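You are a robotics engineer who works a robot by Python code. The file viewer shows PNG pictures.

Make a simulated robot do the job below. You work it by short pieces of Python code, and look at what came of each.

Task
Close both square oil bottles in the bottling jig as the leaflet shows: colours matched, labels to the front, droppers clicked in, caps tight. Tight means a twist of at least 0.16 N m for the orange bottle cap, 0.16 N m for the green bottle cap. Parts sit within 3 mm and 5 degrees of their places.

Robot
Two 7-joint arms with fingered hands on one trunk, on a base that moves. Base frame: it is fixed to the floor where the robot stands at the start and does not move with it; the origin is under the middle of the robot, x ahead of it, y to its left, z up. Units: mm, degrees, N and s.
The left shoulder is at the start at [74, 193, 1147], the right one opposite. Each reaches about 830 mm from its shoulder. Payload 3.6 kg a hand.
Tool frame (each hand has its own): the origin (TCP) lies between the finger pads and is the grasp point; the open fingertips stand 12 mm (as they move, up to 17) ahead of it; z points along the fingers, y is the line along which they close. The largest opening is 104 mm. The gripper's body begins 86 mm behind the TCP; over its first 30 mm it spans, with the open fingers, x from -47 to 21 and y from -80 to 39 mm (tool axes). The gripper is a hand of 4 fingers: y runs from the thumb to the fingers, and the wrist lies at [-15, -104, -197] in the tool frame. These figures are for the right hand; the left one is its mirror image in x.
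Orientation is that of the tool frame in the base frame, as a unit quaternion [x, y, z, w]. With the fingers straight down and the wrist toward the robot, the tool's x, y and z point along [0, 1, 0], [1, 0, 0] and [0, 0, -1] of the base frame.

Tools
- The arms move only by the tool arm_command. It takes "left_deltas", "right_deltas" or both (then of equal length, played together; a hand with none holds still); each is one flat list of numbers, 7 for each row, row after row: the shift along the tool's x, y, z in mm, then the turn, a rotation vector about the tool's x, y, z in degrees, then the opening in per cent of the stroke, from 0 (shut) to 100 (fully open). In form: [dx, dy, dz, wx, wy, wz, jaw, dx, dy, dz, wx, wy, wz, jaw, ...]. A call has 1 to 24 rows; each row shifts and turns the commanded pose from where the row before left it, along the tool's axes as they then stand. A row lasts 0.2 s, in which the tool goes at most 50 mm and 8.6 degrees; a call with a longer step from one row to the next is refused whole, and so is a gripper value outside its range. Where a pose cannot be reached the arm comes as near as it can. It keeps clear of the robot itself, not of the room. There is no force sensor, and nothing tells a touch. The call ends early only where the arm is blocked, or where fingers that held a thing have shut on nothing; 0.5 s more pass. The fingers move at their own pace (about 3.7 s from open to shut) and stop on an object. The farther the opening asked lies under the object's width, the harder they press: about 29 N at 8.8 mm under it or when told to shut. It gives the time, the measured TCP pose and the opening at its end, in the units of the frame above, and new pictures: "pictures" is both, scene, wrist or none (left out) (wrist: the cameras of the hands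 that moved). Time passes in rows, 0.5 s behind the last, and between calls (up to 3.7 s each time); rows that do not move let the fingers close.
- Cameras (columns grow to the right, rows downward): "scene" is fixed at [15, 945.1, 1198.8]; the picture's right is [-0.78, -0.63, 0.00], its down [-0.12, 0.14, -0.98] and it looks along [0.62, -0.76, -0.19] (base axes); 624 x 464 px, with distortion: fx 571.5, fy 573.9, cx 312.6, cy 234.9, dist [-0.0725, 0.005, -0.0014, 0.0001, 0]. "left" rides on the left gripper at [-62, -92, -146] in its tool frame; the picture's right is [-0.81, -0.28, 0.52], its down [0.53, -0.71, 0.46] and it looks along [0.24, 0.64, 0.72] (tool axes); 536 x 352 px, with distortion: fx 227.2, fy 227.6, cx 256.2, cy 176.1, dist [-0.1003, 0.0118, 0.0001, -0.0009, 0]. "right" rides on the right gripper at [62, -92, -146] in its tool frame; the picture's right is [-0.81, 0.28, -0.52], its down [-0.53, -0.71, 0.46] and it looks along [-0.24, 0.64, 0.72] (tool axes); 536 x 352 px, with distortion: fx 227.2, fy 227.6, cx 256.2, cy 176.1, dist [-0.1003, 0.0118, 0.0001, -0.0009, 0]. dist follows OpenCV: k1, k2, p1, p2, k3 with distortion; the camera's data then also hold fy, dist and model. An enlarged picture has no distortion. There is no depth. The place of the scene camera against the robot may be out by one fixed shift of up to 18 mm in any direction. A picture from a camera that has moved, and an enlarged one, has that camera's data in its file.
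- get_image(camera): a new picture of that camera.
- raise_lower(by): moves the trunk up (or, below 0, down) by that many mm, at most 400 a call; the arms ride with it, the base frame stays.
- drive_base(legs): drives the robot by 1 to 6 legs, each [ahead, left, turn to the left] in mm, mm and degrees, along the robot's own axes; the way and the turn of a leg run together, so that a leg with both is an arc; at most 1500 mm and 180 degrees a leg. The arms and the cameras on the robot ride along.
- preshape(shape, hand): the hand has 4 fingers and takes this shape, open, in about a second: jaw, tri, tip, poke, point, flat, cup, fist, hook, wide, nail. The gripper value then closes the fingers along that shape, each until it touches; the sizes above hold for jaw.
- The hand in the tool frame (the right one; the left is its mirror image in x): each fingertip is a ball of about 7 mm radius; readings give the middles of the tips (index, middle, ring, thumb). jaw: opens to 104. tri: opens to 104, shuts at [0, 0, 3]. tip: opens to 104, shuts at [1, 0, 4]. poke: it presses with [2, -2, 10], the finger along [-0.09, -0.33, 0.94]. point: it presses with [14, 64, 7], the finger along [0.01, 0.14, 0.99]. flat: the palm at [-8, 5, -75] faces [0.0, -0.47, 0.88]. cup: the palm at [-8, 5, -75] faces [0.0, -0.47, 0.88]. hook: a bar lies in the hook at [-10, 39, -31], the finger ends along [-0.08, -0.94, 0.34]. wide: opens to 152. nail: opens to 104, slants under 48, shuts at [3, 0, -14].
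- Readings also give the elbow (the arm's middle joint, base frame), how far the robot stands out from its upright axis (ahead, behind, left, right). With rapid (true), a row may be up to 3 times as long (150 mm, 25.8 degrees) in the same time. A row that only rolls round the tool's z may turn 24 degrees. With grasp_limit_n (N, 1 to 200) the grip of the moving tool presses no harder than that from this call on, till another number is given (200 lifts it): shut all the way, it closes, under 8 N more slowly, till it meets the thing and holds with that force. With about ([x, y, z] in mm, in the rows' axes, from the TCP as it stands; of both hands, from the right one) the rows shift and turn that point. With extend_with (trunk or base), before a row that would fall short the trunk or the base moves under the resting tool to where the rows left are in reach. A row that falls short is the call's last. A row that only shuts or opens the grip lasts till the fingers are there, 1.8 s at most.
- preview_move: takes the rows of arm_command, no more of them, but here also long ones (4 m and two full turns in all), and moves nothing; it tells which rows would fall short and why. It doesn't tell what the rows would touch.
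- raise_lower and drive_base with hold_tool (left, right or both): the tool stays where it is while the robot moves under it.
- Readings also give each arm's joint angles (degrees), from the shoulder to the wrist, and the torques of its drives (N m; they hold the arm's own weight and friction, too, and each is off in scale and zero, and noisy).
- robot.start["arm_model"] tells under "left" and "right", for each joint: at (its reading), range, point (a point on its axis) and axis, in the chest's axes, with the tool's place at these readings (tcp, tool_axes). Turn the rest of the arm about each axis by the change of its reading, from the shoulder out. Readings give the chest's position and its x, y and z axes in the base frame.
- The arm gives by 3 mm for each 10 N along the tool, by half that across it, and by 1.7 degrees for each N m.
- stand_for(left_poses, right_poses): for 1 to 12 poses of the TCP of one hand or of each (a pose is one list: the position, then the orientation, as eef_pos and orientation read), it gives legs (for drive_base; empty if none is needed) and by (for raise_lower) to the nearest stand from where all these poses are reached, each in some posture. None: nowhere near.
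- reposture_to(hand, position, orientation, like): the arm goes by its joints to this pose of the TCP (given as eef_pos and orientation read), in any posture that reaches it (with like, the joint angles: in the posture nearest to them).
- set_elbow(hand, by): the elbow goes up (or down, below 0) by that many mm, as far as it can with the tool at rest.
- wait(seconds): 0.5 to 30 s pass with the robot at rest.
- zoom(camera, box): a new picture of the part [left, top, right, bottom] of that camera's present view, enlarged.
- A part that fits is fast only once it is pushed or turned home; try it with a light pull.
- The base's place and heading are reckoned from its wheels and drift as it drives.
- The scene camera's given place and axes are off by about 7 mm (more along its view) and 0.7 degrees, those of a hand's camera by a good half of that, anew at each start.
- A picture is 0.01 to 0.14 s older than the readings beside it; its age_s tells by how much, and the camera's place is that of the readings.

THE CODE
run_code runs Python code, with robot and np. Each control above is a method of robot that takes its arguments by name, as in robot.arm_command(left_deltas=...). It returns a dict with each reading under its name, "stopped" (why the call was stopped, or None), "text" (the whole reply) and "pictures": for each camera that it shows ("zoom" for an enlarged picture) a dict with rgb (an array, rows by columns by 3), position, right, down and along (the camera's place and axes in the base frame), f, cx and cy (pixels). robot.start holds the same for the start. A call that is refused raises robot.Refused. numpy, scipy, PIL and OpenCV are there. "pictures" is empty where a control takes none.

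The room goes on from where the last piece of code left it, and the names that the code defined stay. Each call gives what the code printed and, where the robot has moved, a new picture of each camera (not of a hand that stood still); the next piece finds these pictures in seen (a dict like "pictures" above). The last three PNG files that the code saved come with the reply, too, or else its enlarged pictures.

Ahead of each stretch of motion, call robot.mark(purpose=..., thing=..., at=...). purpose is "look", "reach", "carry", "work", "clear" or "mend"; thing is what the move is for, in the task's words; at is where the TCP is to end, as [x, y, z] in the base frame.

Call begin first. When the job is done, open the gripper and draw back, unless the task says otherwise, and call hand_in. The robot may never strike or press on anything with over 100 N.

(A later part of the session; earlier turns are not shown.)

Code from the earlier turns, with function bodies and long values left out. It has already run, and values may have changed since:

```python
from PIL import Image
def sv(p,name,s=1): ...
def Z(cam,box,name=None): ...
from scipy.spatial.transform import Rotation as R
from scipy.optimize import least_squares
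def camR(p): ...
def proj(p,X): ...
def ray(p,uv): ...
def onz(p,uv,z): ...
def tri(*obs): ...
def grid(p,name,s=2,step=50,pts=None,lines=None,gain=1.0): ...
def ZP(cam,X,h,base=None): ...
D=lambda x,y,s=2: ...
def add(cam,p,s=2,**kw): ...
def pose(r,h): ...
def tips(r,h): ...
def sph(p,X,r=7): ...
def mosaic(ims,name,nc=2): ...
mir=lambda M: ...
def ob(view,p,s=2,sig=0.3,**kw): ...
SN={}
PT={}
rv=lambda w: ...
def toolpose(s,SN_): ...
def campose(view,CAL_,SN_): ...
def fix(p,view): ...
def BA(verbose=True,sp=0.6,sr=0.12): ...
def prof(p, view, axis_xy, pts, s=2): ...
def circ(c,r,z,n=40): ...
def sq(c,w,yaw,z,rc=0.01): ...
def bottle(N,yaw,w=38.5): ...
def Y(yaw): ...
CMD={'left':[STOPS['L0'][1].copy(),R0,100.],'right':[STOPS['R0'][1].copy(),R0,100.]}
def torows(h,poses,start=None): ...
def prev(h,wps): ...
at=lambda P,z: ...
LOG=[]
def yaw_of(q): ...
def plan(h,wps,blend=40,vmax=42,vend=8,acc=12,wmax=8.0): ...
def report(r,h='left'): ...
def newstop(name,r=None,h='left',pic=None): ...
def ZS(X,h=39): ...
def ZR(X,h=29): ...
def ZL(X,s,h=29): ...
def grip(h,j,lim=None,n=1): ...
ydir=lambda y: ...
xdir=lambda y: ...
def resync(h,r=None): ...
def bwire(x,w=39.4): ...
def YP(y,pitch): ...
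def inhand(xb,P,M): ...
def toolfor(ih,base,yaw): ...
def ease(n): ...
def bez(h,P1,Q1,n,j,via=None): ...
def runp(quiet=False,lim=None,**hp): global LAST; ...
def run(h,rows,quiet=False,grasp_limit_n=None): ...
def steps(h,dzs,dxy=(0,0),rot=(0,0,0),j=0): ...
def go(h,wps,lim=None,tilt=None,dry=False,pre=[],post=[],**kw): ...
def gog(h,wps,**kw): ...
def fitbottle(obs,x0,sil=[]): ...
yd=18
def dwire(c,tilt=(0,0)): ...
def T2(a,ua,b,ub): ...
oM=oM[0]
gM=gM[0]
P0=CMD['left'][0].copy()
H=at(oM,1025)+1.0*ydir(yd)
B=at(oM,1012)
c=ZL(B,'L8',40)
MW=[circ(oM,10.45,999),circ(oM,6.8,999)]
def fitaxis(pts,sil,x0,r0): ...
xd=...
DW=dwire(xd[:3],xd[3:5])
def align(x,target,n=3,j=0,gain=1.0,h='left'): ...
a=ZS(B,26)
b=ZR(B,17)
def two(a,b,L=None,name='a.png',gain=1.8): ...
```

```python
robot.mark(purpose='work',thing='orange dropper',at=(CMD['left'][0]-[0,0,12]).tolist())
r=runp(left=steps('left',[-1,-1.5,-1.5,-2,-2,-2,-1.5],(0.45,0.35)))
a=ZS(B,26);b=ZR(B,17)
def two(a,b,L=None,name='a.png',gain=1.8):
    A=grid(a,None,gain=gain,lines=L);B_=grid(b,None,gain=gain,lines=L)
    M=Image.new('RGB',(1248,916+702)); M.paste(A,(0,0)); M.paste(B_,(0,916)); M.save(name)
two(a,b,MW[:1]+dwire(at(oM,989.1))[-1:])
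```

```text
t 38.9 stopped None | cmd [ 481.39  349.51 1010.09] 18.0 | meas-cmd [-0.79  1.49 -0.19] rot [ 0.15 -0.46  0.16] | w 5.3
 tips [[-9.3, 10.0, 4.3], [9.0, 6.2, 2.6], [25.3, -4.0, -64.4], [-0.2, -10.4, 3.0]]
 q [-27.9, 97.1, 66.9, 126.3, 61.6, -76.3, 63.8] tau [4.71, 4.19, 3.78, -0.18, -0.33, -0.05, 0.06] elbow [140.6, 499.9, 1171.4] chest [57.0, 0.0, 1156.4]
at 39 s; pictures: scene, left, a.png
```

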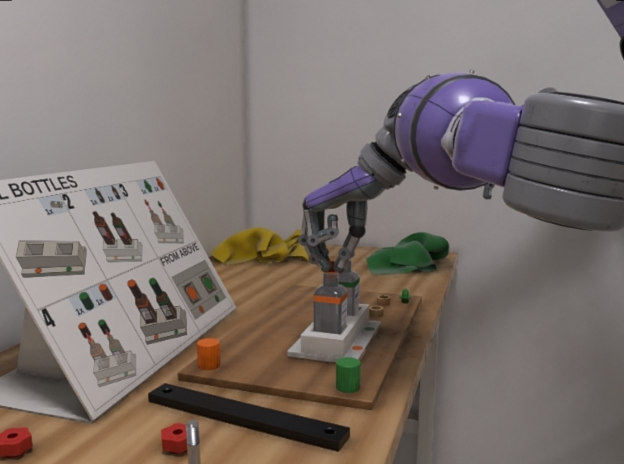

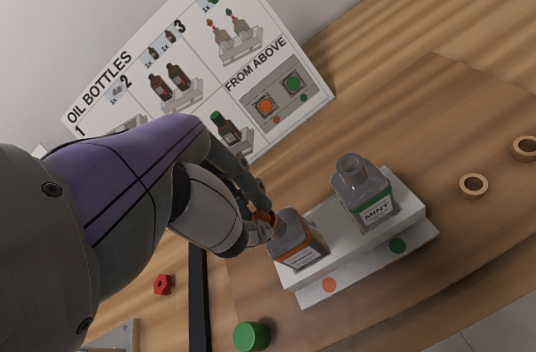

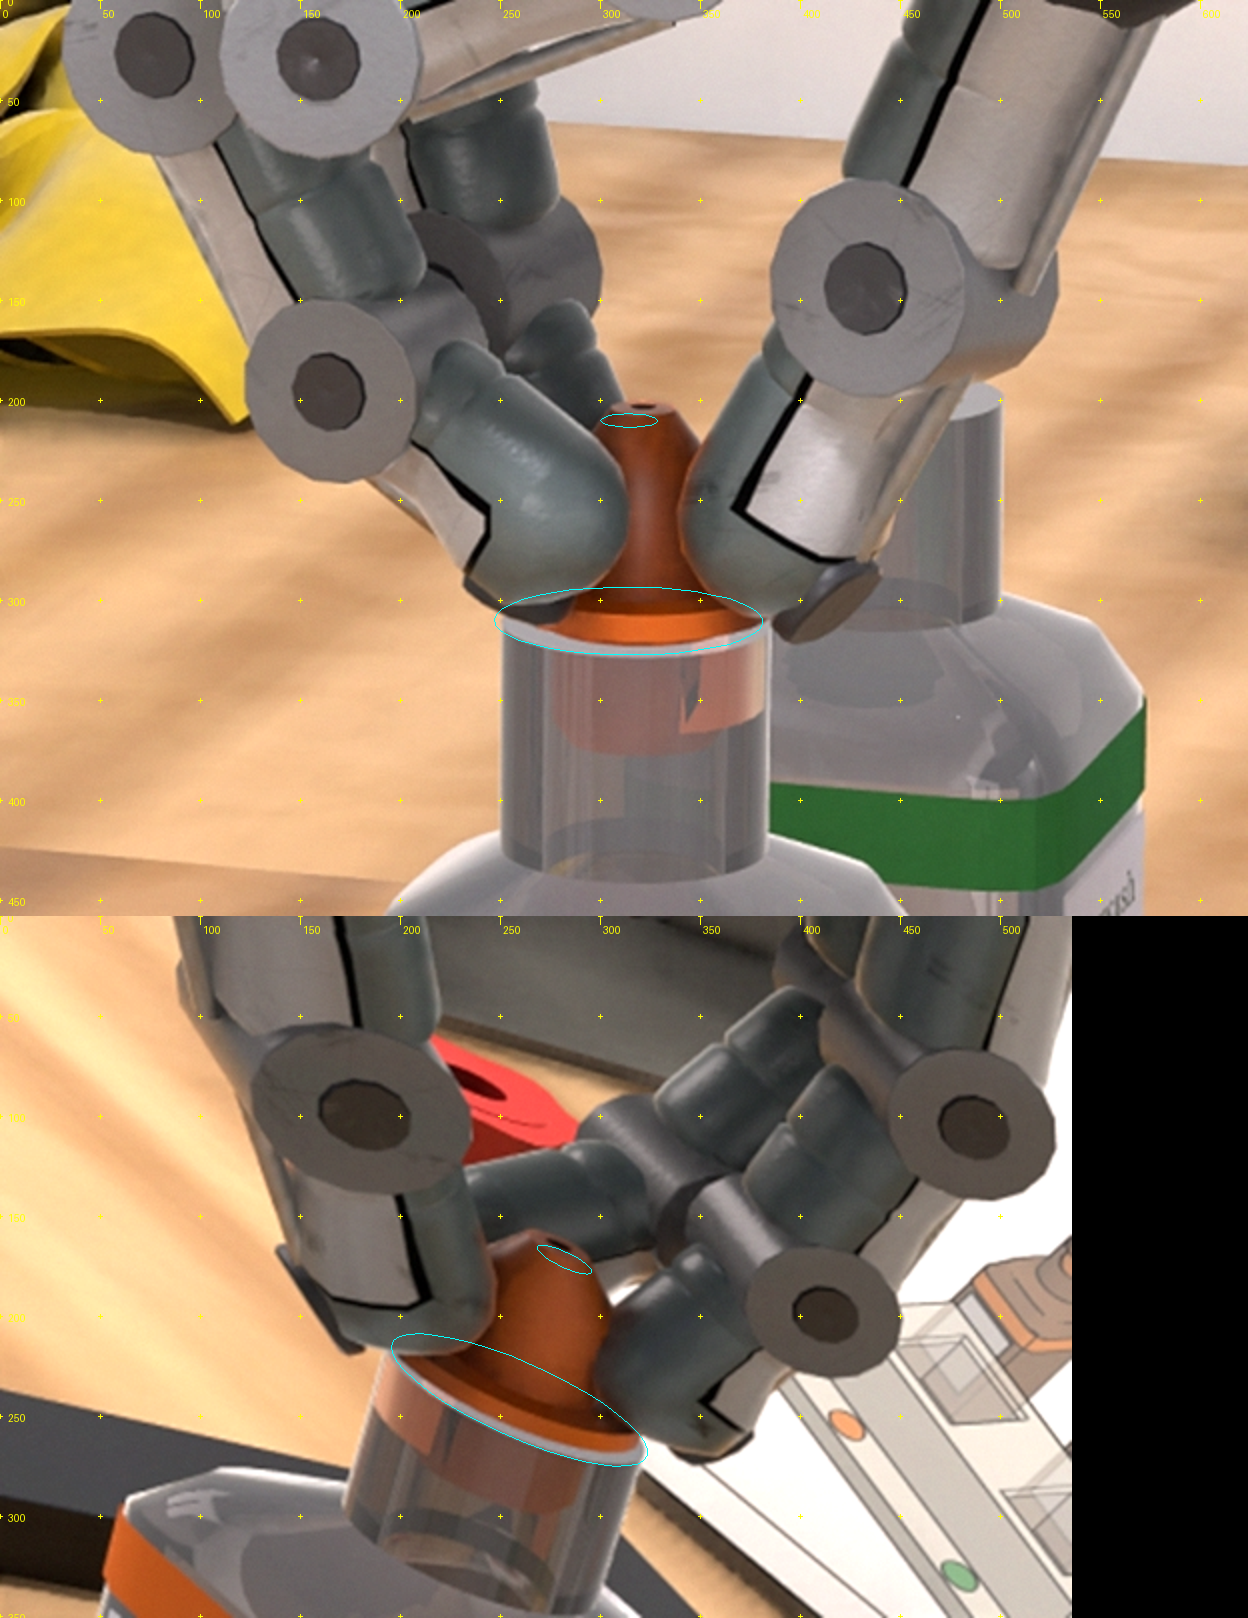

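```python
AM=robot.start['arm_model']
def jac(r,h='left'):
    m=AM[h]; q=np.array(r[h+'_joint angles'])-m['at']; P=np.array(m['point']+[m['tcp']],float); A=np.array(m['axis'],float)
    for i in range(7):
        Rm=rv(A[i]/np.linalg.norm(A[i])*q[i]); P[i+1:]=(P[i+1:]-P[i])@Rm.T+P[i]; A[i+1:]=A[i+1:]@Rm.T
    C=np.array(r['chest axes']); P=P@C+r['chest position']; A=A@C
    return np.c_[np.cross(A,(P[7]-P[:7])/1000),A],P
def wrench(r,r0,h='left'):
    Jt,P=jac(r,h); dt=np.array(r[h+'_joint torques'])-np.array(r0[h+'_joint torques']); sg=np.array([.35,.35,.2,.2,.05,.05,.03])
    A=np.vstack([-Jt/sg[:,None],np.diag([1/10,1/10,1/40,1/.1,1/.1,1/.5])]); w=np.linalg.lstsq(A,np.r_[dt/sg,np.zeros(6)],rcond=None)[0]
    print('force on hand',w[:3],'moment',w[3:].round(3),'+-',np.sqrt(np.diag(np.linalg.inv(A.T@A)))); return w
FREE=LOG[-2][2]; wrench(LAST,FREE)
r=runp(left=steps('left',[-1.5,-1.5,-1.2,-0.8],(0.6,0.0))); wrench(LAST,FREE)
a=ZS(B,26);b=ZR(B,17)
two(a,b,MW[:1]+dwire(at(oM,989.1))[-1:])
```

```text
force on hand [ 0.83 -0.08  2.67] moment [-0.1   0.1  -0.05] +- [0.6  0.45 0.57 0.08 0.09 0.07]
t 40.0 stopped None | cmd [ 481.99  349.51 1005.09] 18.0 | meas-cmd [-0.29  0.99  4.81] rot [ 0.07 -0.56  0.32] | w 5.4
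 tips [[-9.3, 10.0, 4.3], [8.8, 4.7, 2.2], [25.3, -4.0, -64.4], [-0.2, -10.4, 3.0]]
 q [-28.1, 97.2, 66.6, 126.2, 61.1, -75.8, 64.1] tau [3.87, 4.9, 2.35, -0.78, 0.27, -0.12, 0.02] elbow [140.6, 499.9, 1171.4] chest [56.9, 0.1, 1156.7]
force on hand [0.06 0.17 6.13] moment [ 0.03 -0.1   0.02] +- [0.61 0.45 0.57 0.08 0.09 0.07]
at 40 s; pictures: scene, a.png
```

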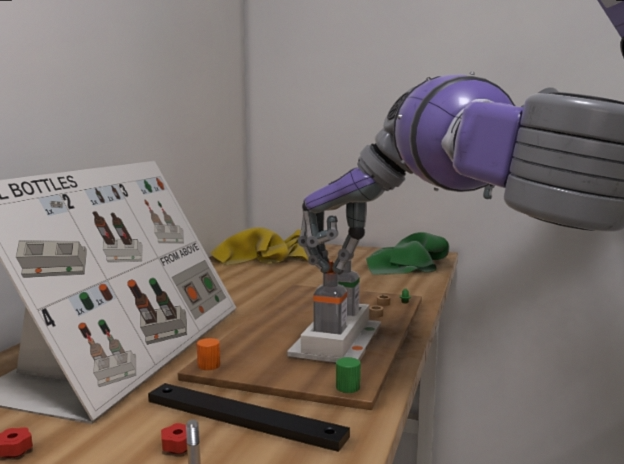

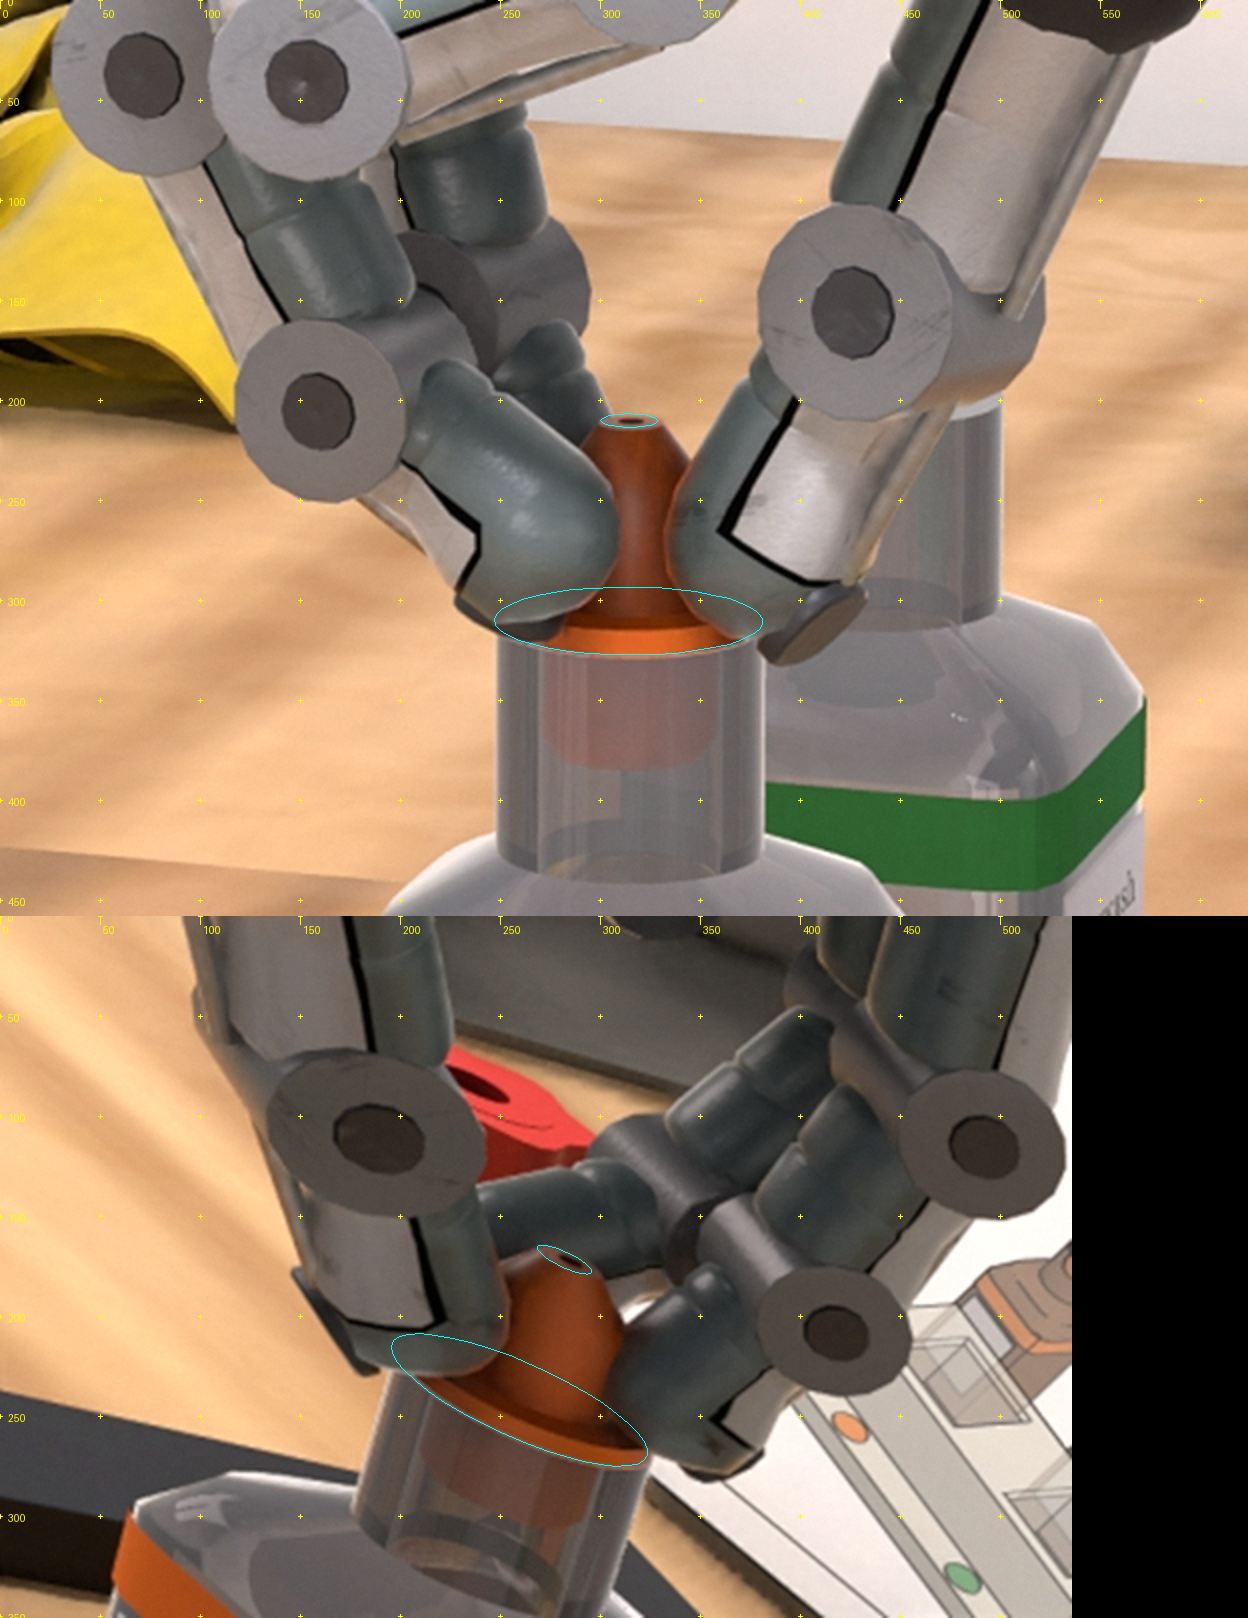

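```python
r=runp(left=steps('left',[-2,-1.5,0,3,4,2.5,1.5])); wrench(LAST,FREE)
a=ZS(B,26);b=ZR(B,17)
two(a,b,MW[:1]+dwire(at(oM,989.1))[-1:])
```

```text
t 41.7 stopped None | cmd [ 481.99  349.51 1012.59] 18.0 | meas-cmd [ 0.01  2.29 -0.79] rot [ 0.   -0.08  0.16] | w 4.5
 tips [[-9.3, 10.0, 4.3], [8.8, 5.4, 3.1], [25.3, -4.0, -64.4], [-1.0, -10.3, 2.8]]
 q [-27.5, 97.3, 66.4, 125.9, 61.9, -76.2, 63.6] tau [6.87, 4.6, 5.2, -0.52, -0.49, 0.32, 0.05] elbow [135.4, 498.7, 1172.5] chest [55.8, 0.7, 1156.3]
force on hand [ 0.9   0.15 -1.37] moment [0.01 0.02 0.08] +- [0.6  0.45 0.57 0.08 0.09 0.07]
at 42 s; pictures: scene, a.png
```

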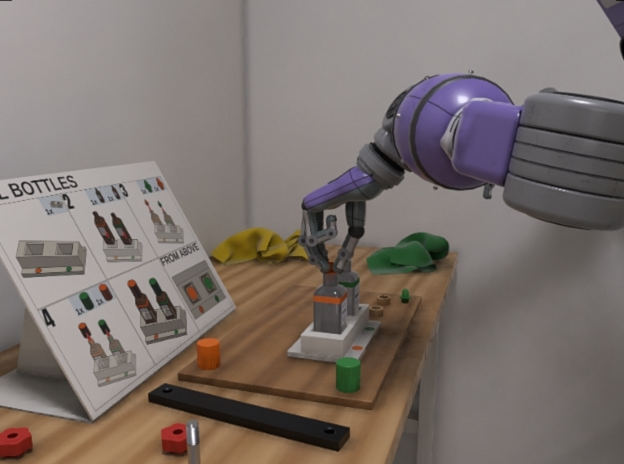

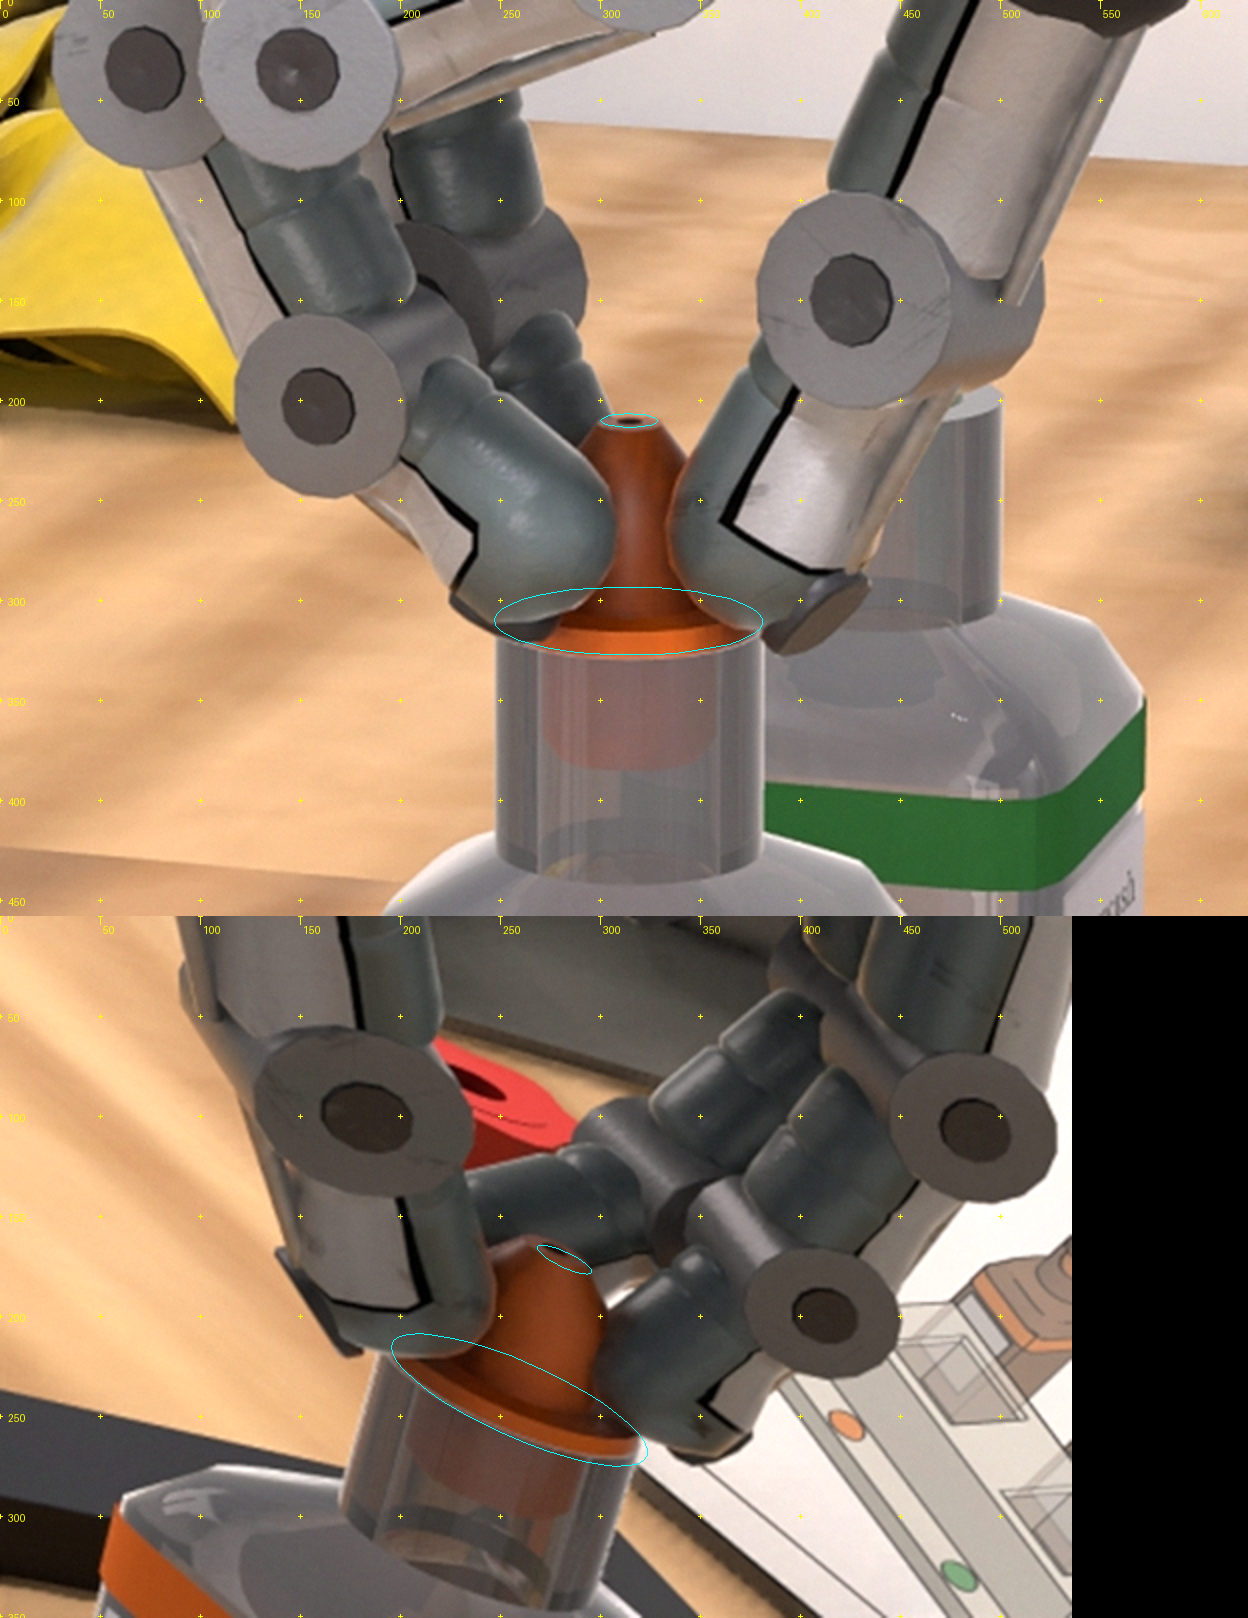

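```python
r=runp(left=steps('left',[1.2,1.0])); wrench(LAST,FREE)
a=ZS(B,26)
grid(a,'a.png',gain=1.8,lines=MW[:1]+dwire(at(oM,989.1))[-1:])
```

```text
t 42.3 stopped None | cmd [ 481.99  349.51 1014.79] 18.0 | meas-cmd [-0.69  0.39 -0.69] rot [ 0.03 -0.24  0.23] | w 4.4
 tips [[-9.3, 10.0, 4.3], [8.8, 5.4, 3.1], [25.3, -4.0, -64.4], [-1.0, -10.3, 2.8]]
 q [-27.1, 97.5, 66.6, 125.8, 62.3, -76.5, 63.5] tau [6.34, 5.63, 5.59, -1.76, -0.6, 0.33, 0.13] elbow [136.2, 500.5, 1172.2] chest [55.9, 0.8, 1156.3]
force on hand [-1.1  -0.49 -1.28] moment [ 0.08 -0.16 -0.01] +- [0.6  0.45 0.57 0.08 0.09 0.07]
at 42 s; pictures: scene, left, a.png
```

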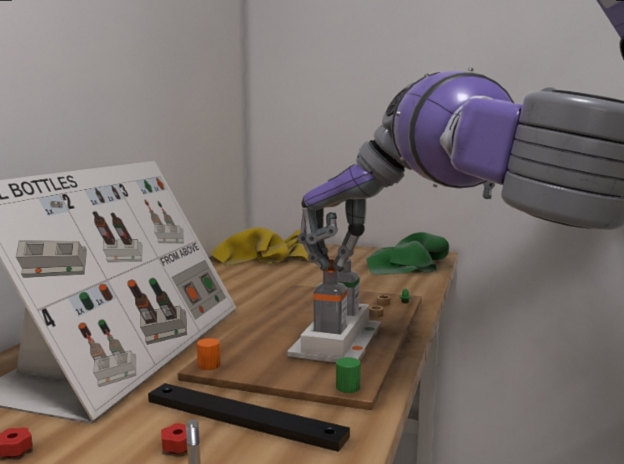

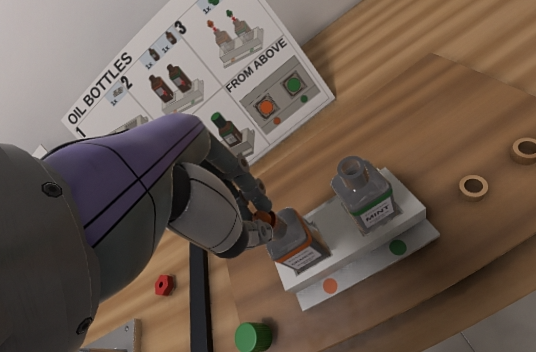

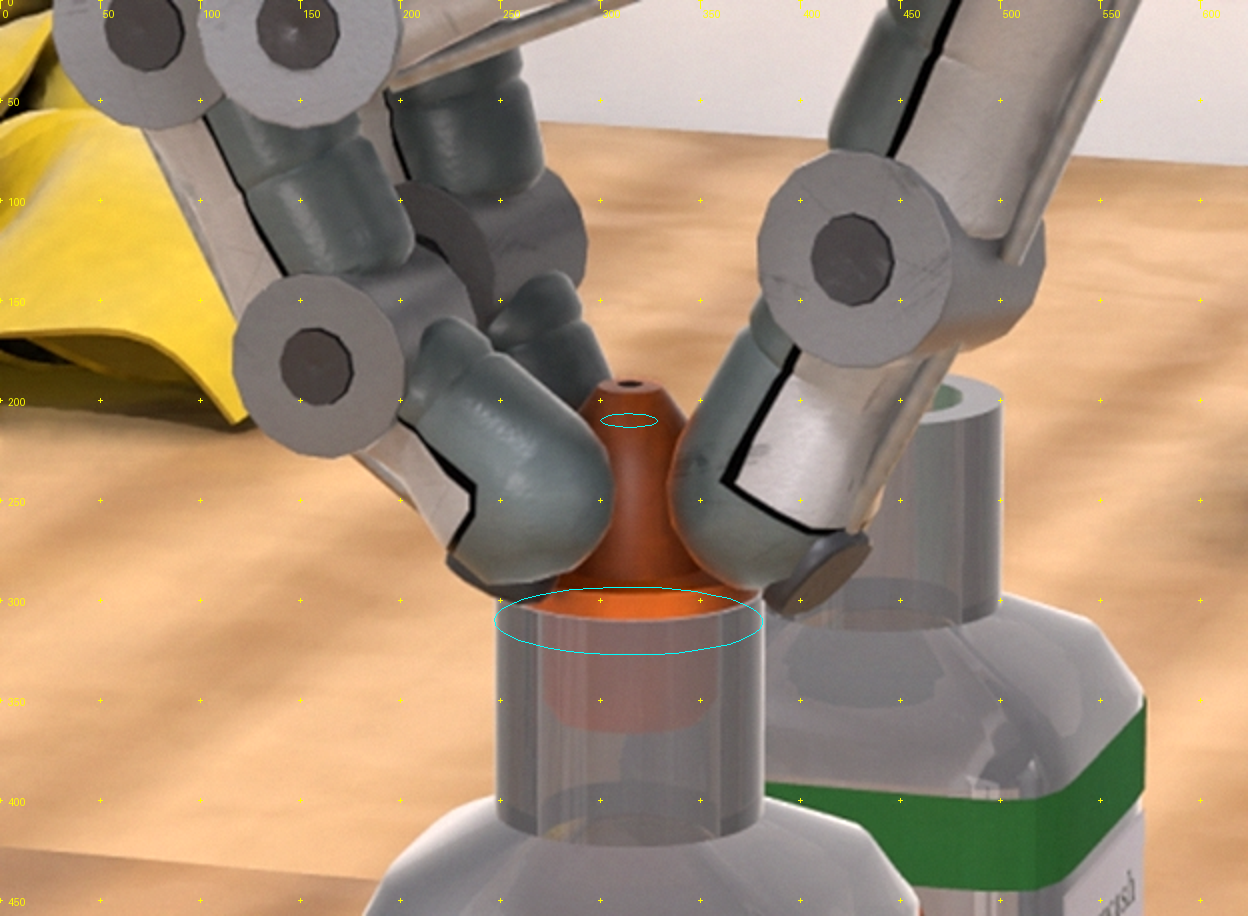

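```python
ps=steps('left',[-2.5,-2]); r=runp(left=ps,quiet=True)
P0=CMD['left'][0].copy()
robot.mark(purpose='clear',thing='orange dropper',at=at(P0,1050).tolist())
r=runp(left=steps('left',[0],j=26),quiet=True)
yd=3
G=at(PT['gD'],905.3)-0.6*ydir(yd)
robot.mark(purpose='reach',thing='green dropper',at=G.tolist())
r=gog('left',[(at(P0,1058),18,26),(at(G,1010),yd,26),(at(G,911),yd,26)],blend=[25,50],vend=6)
newstop('L9'); T=tips(LAST,'left'); print(PT['gD'],T)
a=ZS(G,30);b=ZR(G+[0,15,0],36);c=ZL(G,'L9',40)
grid(a,'a.png',gain=1.6,lines=[sph(a,X) for X in T],pts=[PT['gD']])
mosaic([grid(p,None,gain=1.6,lines=[sph(p,X) for X in T],pts=[PT['gD'],PT['r1'],PT['r2']]) for p in(b,c)],'b.png',1)
```

```text
14 every row is in reach
t 47.6 stopped None | cmd [516.37  81.72 911.  ] 3.0 | meas-cmd [ 0.23  2.58 -2.2 ] rot [ 0.25 -0.4  -0.08] | w 28.7
 tips [[-8.7, 19.3, 4.1], [8.1, 20.4, 3.6], [25.4, -7.4, -54.4], [0.3, -20.4, 2.2]]
 q [-48.3, 142.8, 68.5, 119.5, 52.2, -72.7, 95.2] tau [9.87, 1.23, 4.72, -0.58, -0.64, 0.0, 0.15] elbow [337.2, 361.3, 1189.6] chest [55.7, 0.7, 1156.6]
L9 eef [516.6  84.3 908.8] from cam [517.56  82.27 910.36] rot diff [-0.1  -0.04 -0.02]
[516.97  81.75 909.06] [[536.35  76.61 904.8 ]
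 [536.59  93.44 905.38]
 [507.54 109.05 963.25]
 [496.23  83.57 906.45]]
at 48 s; pictures: scene, left, a.png, b.png
```

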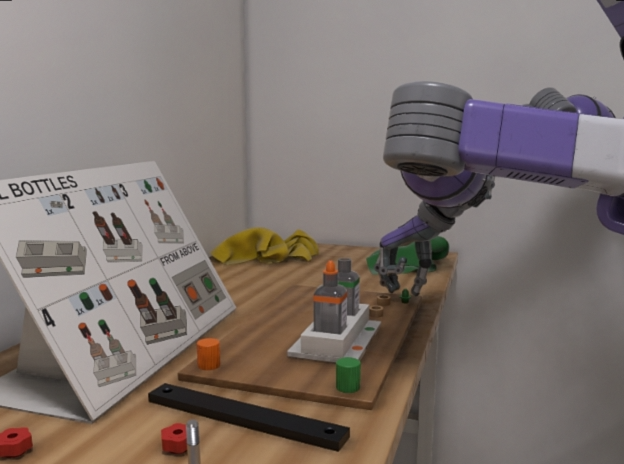

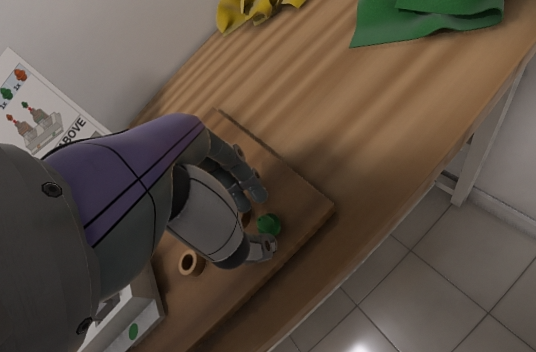

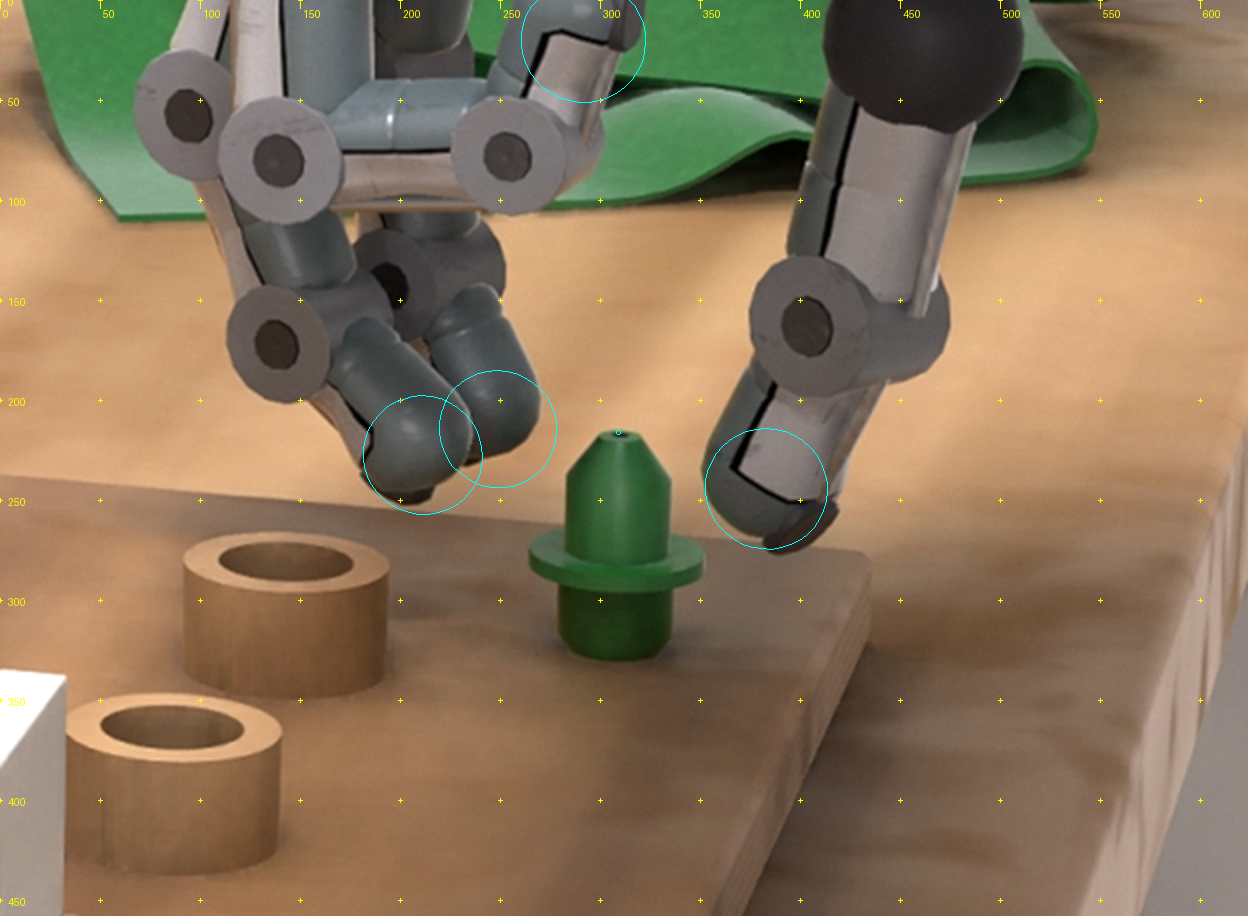

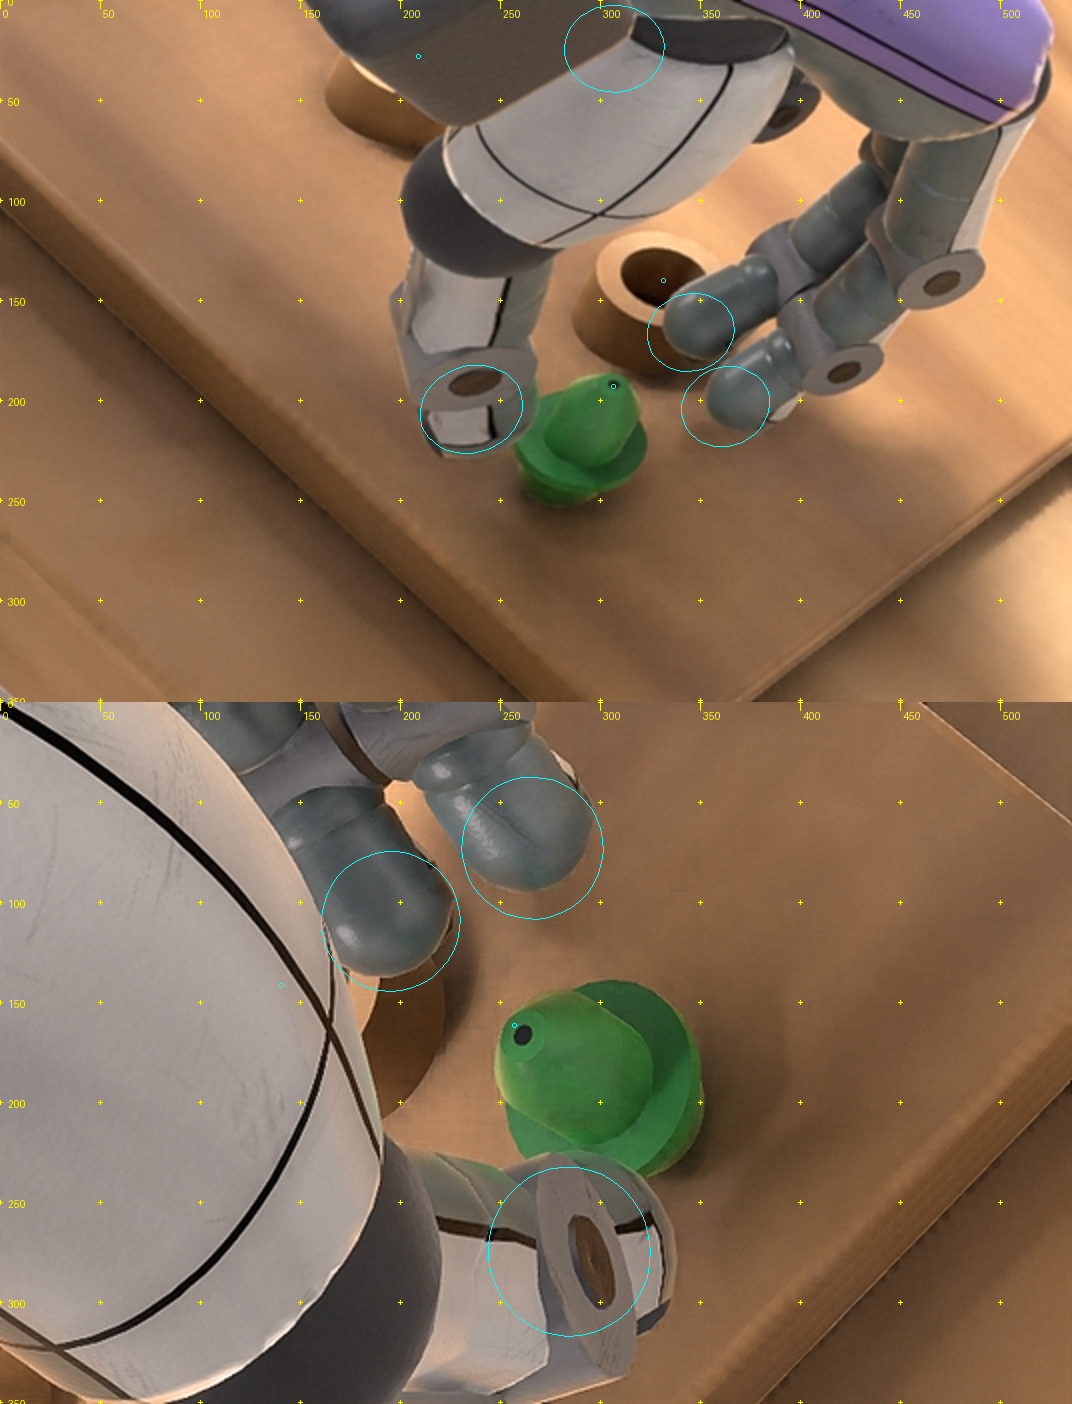

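```python
m=T2(a,(418,437),b,(702,323)); i_=T2(a,(486,402),b,(747,396)); t=T2(a,(763,477),b,(478,412)); d=T2(a,(620,435),b,(614,384))
print(m,i_,t,d,sep='\n')
Mq=Y(yd).inv()
for X in (i_,m,t): print(Mq.apply(X[0]-d[0]))
P,M=toolpose('L9',SN)
for z in (909.1,908.1,907.1): X=onz(c,D(523,1035-702),z); print('dropper tip by left cam',X,M.T@(X-P))
```

```text
(array([537.52,  93.39, 907.59]), array([0.21, 0.21]))
(array([538.6 ,  75.98, 907.76]), array([0.17, 0.17]))
(array([496.9 ,  82.54, 907.23]), array([0.43, 0.43]))
(array([516.94,  82.03, 909.07]), array([0.33, 0.33]))
[-7.17 21.32  1.31]
[10.27 21.15  1.48]
[  1.56 -19.98   1.84]
dropper tip by left cam [515.63  81.15 909.1 ] [-2.06 -1.56  0.46]
dropper tip by left cam [516.22  81.59 908.1 ] [-1.65 -0.96  1.47]
dropper tip by left cam [516.8   82.03 907.1 ] [-1.25 -0.36  2.47]
at 48 s; pictures: none, as the robot has not moved
```

```python
dx=-1.3*xdir(yd)-0.7*ydir(yd)
ps=steps('left',[-3.7,-2],dx[:2],j=22); ps+= [(ps[-1][0],ps[-1][1],0)]*3
r=runp(left=ps,lim=6)
T=tips(LAST,'left'); print(T); newstop('L10')
a=ZS(G,30);c=ZL(G,'L10',40)
DW=dwire(PT['gD']-[0,0,25.9]); two(a,c,DW)
```

```text
t 50.4 stopped None | cmd [515.74  80.38 905.3 ] 3.0 | meas-cmd [1.56 2.42 0.  ] rot [ 0.25 -0.4  -0.08] | w 2.9
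 tips [[-8.3, 8.2, 4.5], [9.2, 10.4, 4.6], [25.0, -6.1, -62.4], [0.5, -11.5, 2.8]]
 q [-48.9, 143.2, 68.1, 119.4, 51.3, -72.5, 95.8] tau [9.42, 1.0, 4.45, -0.61, -0.37, -0.04, 0.1] elbow [338.5, 357.4, 1189.1] chest [55.6, 0.7, 1156.6]
[[525.94  74.95 900.83]
 [527.25  92.54 900.81]
 [509.5  107.18 967.76]
 [505.81  82.73 902.42]]
L10 eef [517.3  82.8 905.3] from cam [515.74  81.22 904.34] rot diff [-0.07 -0.01  0.1 ]
at 50 s; pictures: scene, left, a.png
```

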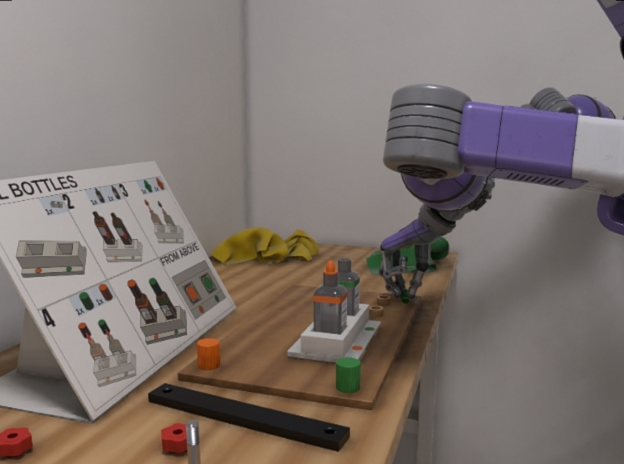

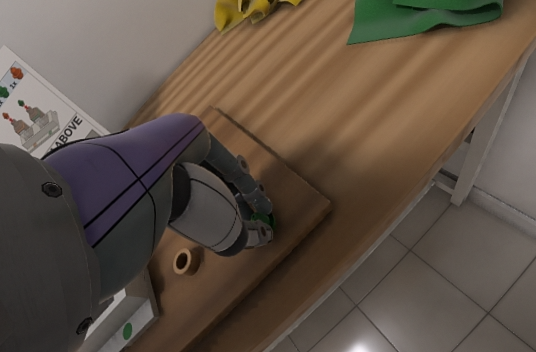

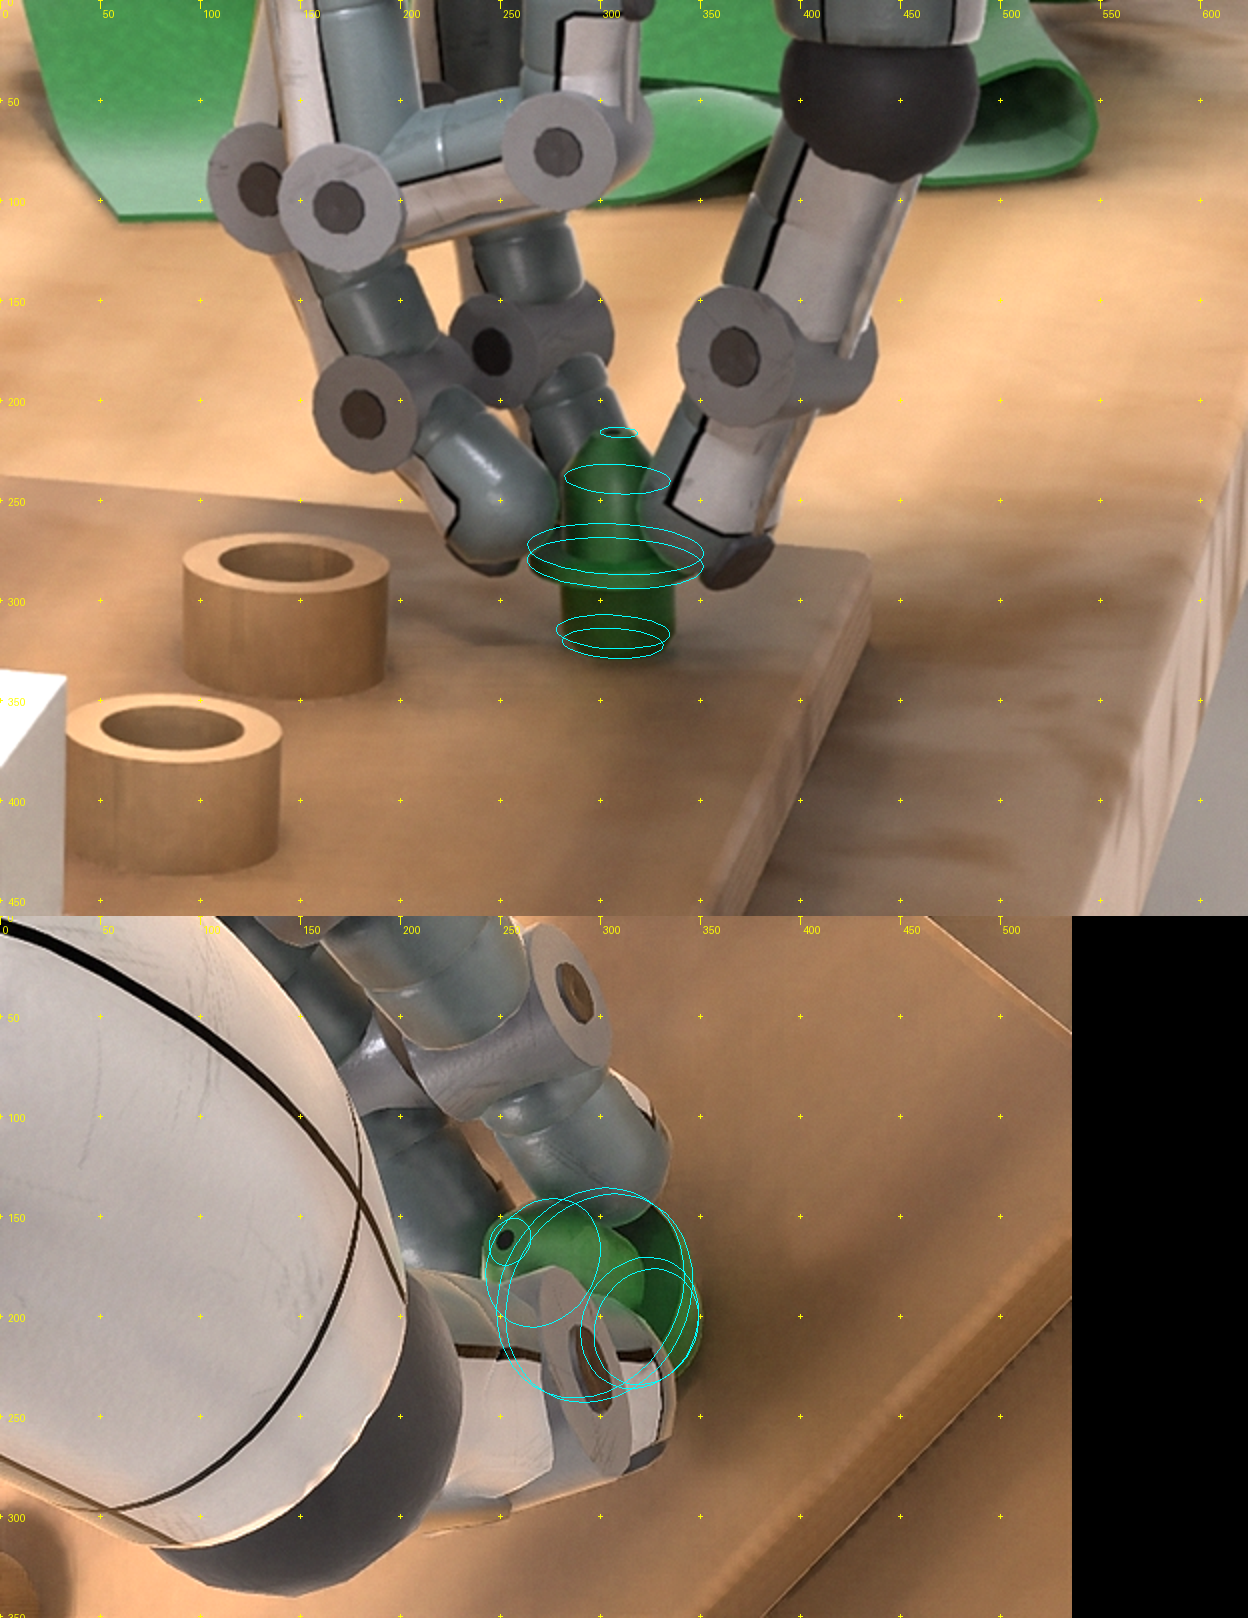

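```python
P0=CMD['left'][0].copy(); y2=14; H=at(gM,1025.5)+[-0.7,-0.8,0]
robot.mark(purpose='carry',thing='green dropper',at=at(H,1010).tolist())
r=gog('left',[(at(P0,930),yd,0),(at(P0+[0,30,0],1042),yd+3,0),(at(H,1042),y2,0),(H,y2,0)],blend=[5,55,15],vmax=34,vend=4,acc=8)
newstop('L11'); B=at(gM,1012)
a=ZS(B,26);b=ZR(B,18)
MW=[circ(gM,10.45,999),circ(gM,6.8,999)]
two(a,b,MW)
```

```text
14 every row is in reach
t 53.6 stopped None | cmd [ 512.77  273.7  1025.5 ] 14.0 | meas-cmd [-0.47  2.   -0.5 ] rot [ 0.13 -0.39 -0.1 ] | w 3.0
 tips [[-8.5, 8.9, 5.1], [8.9, 9.5, 5.1], [25.0, -6.1, -62.4], [-0.9, -12.2, 3.3]]
 q [-31.1, 112.0, 70.9, 120.8, 68.8, -76.5, 68.8] tau [7.76, 3.28, 4.91, -1.58, -0.56, 0.37, 0.09] elbow [202.6, 471.2, 1206.8] chest [57.8, 0.1, 1157.4]
L11 eef [ 512.3  275.7 1025. ] from cam [ 512.32  275.5  1026.18] rot diff [-0.1  -0.02 -0.04]
at 54 s; pictures: scene, left, a.png
```

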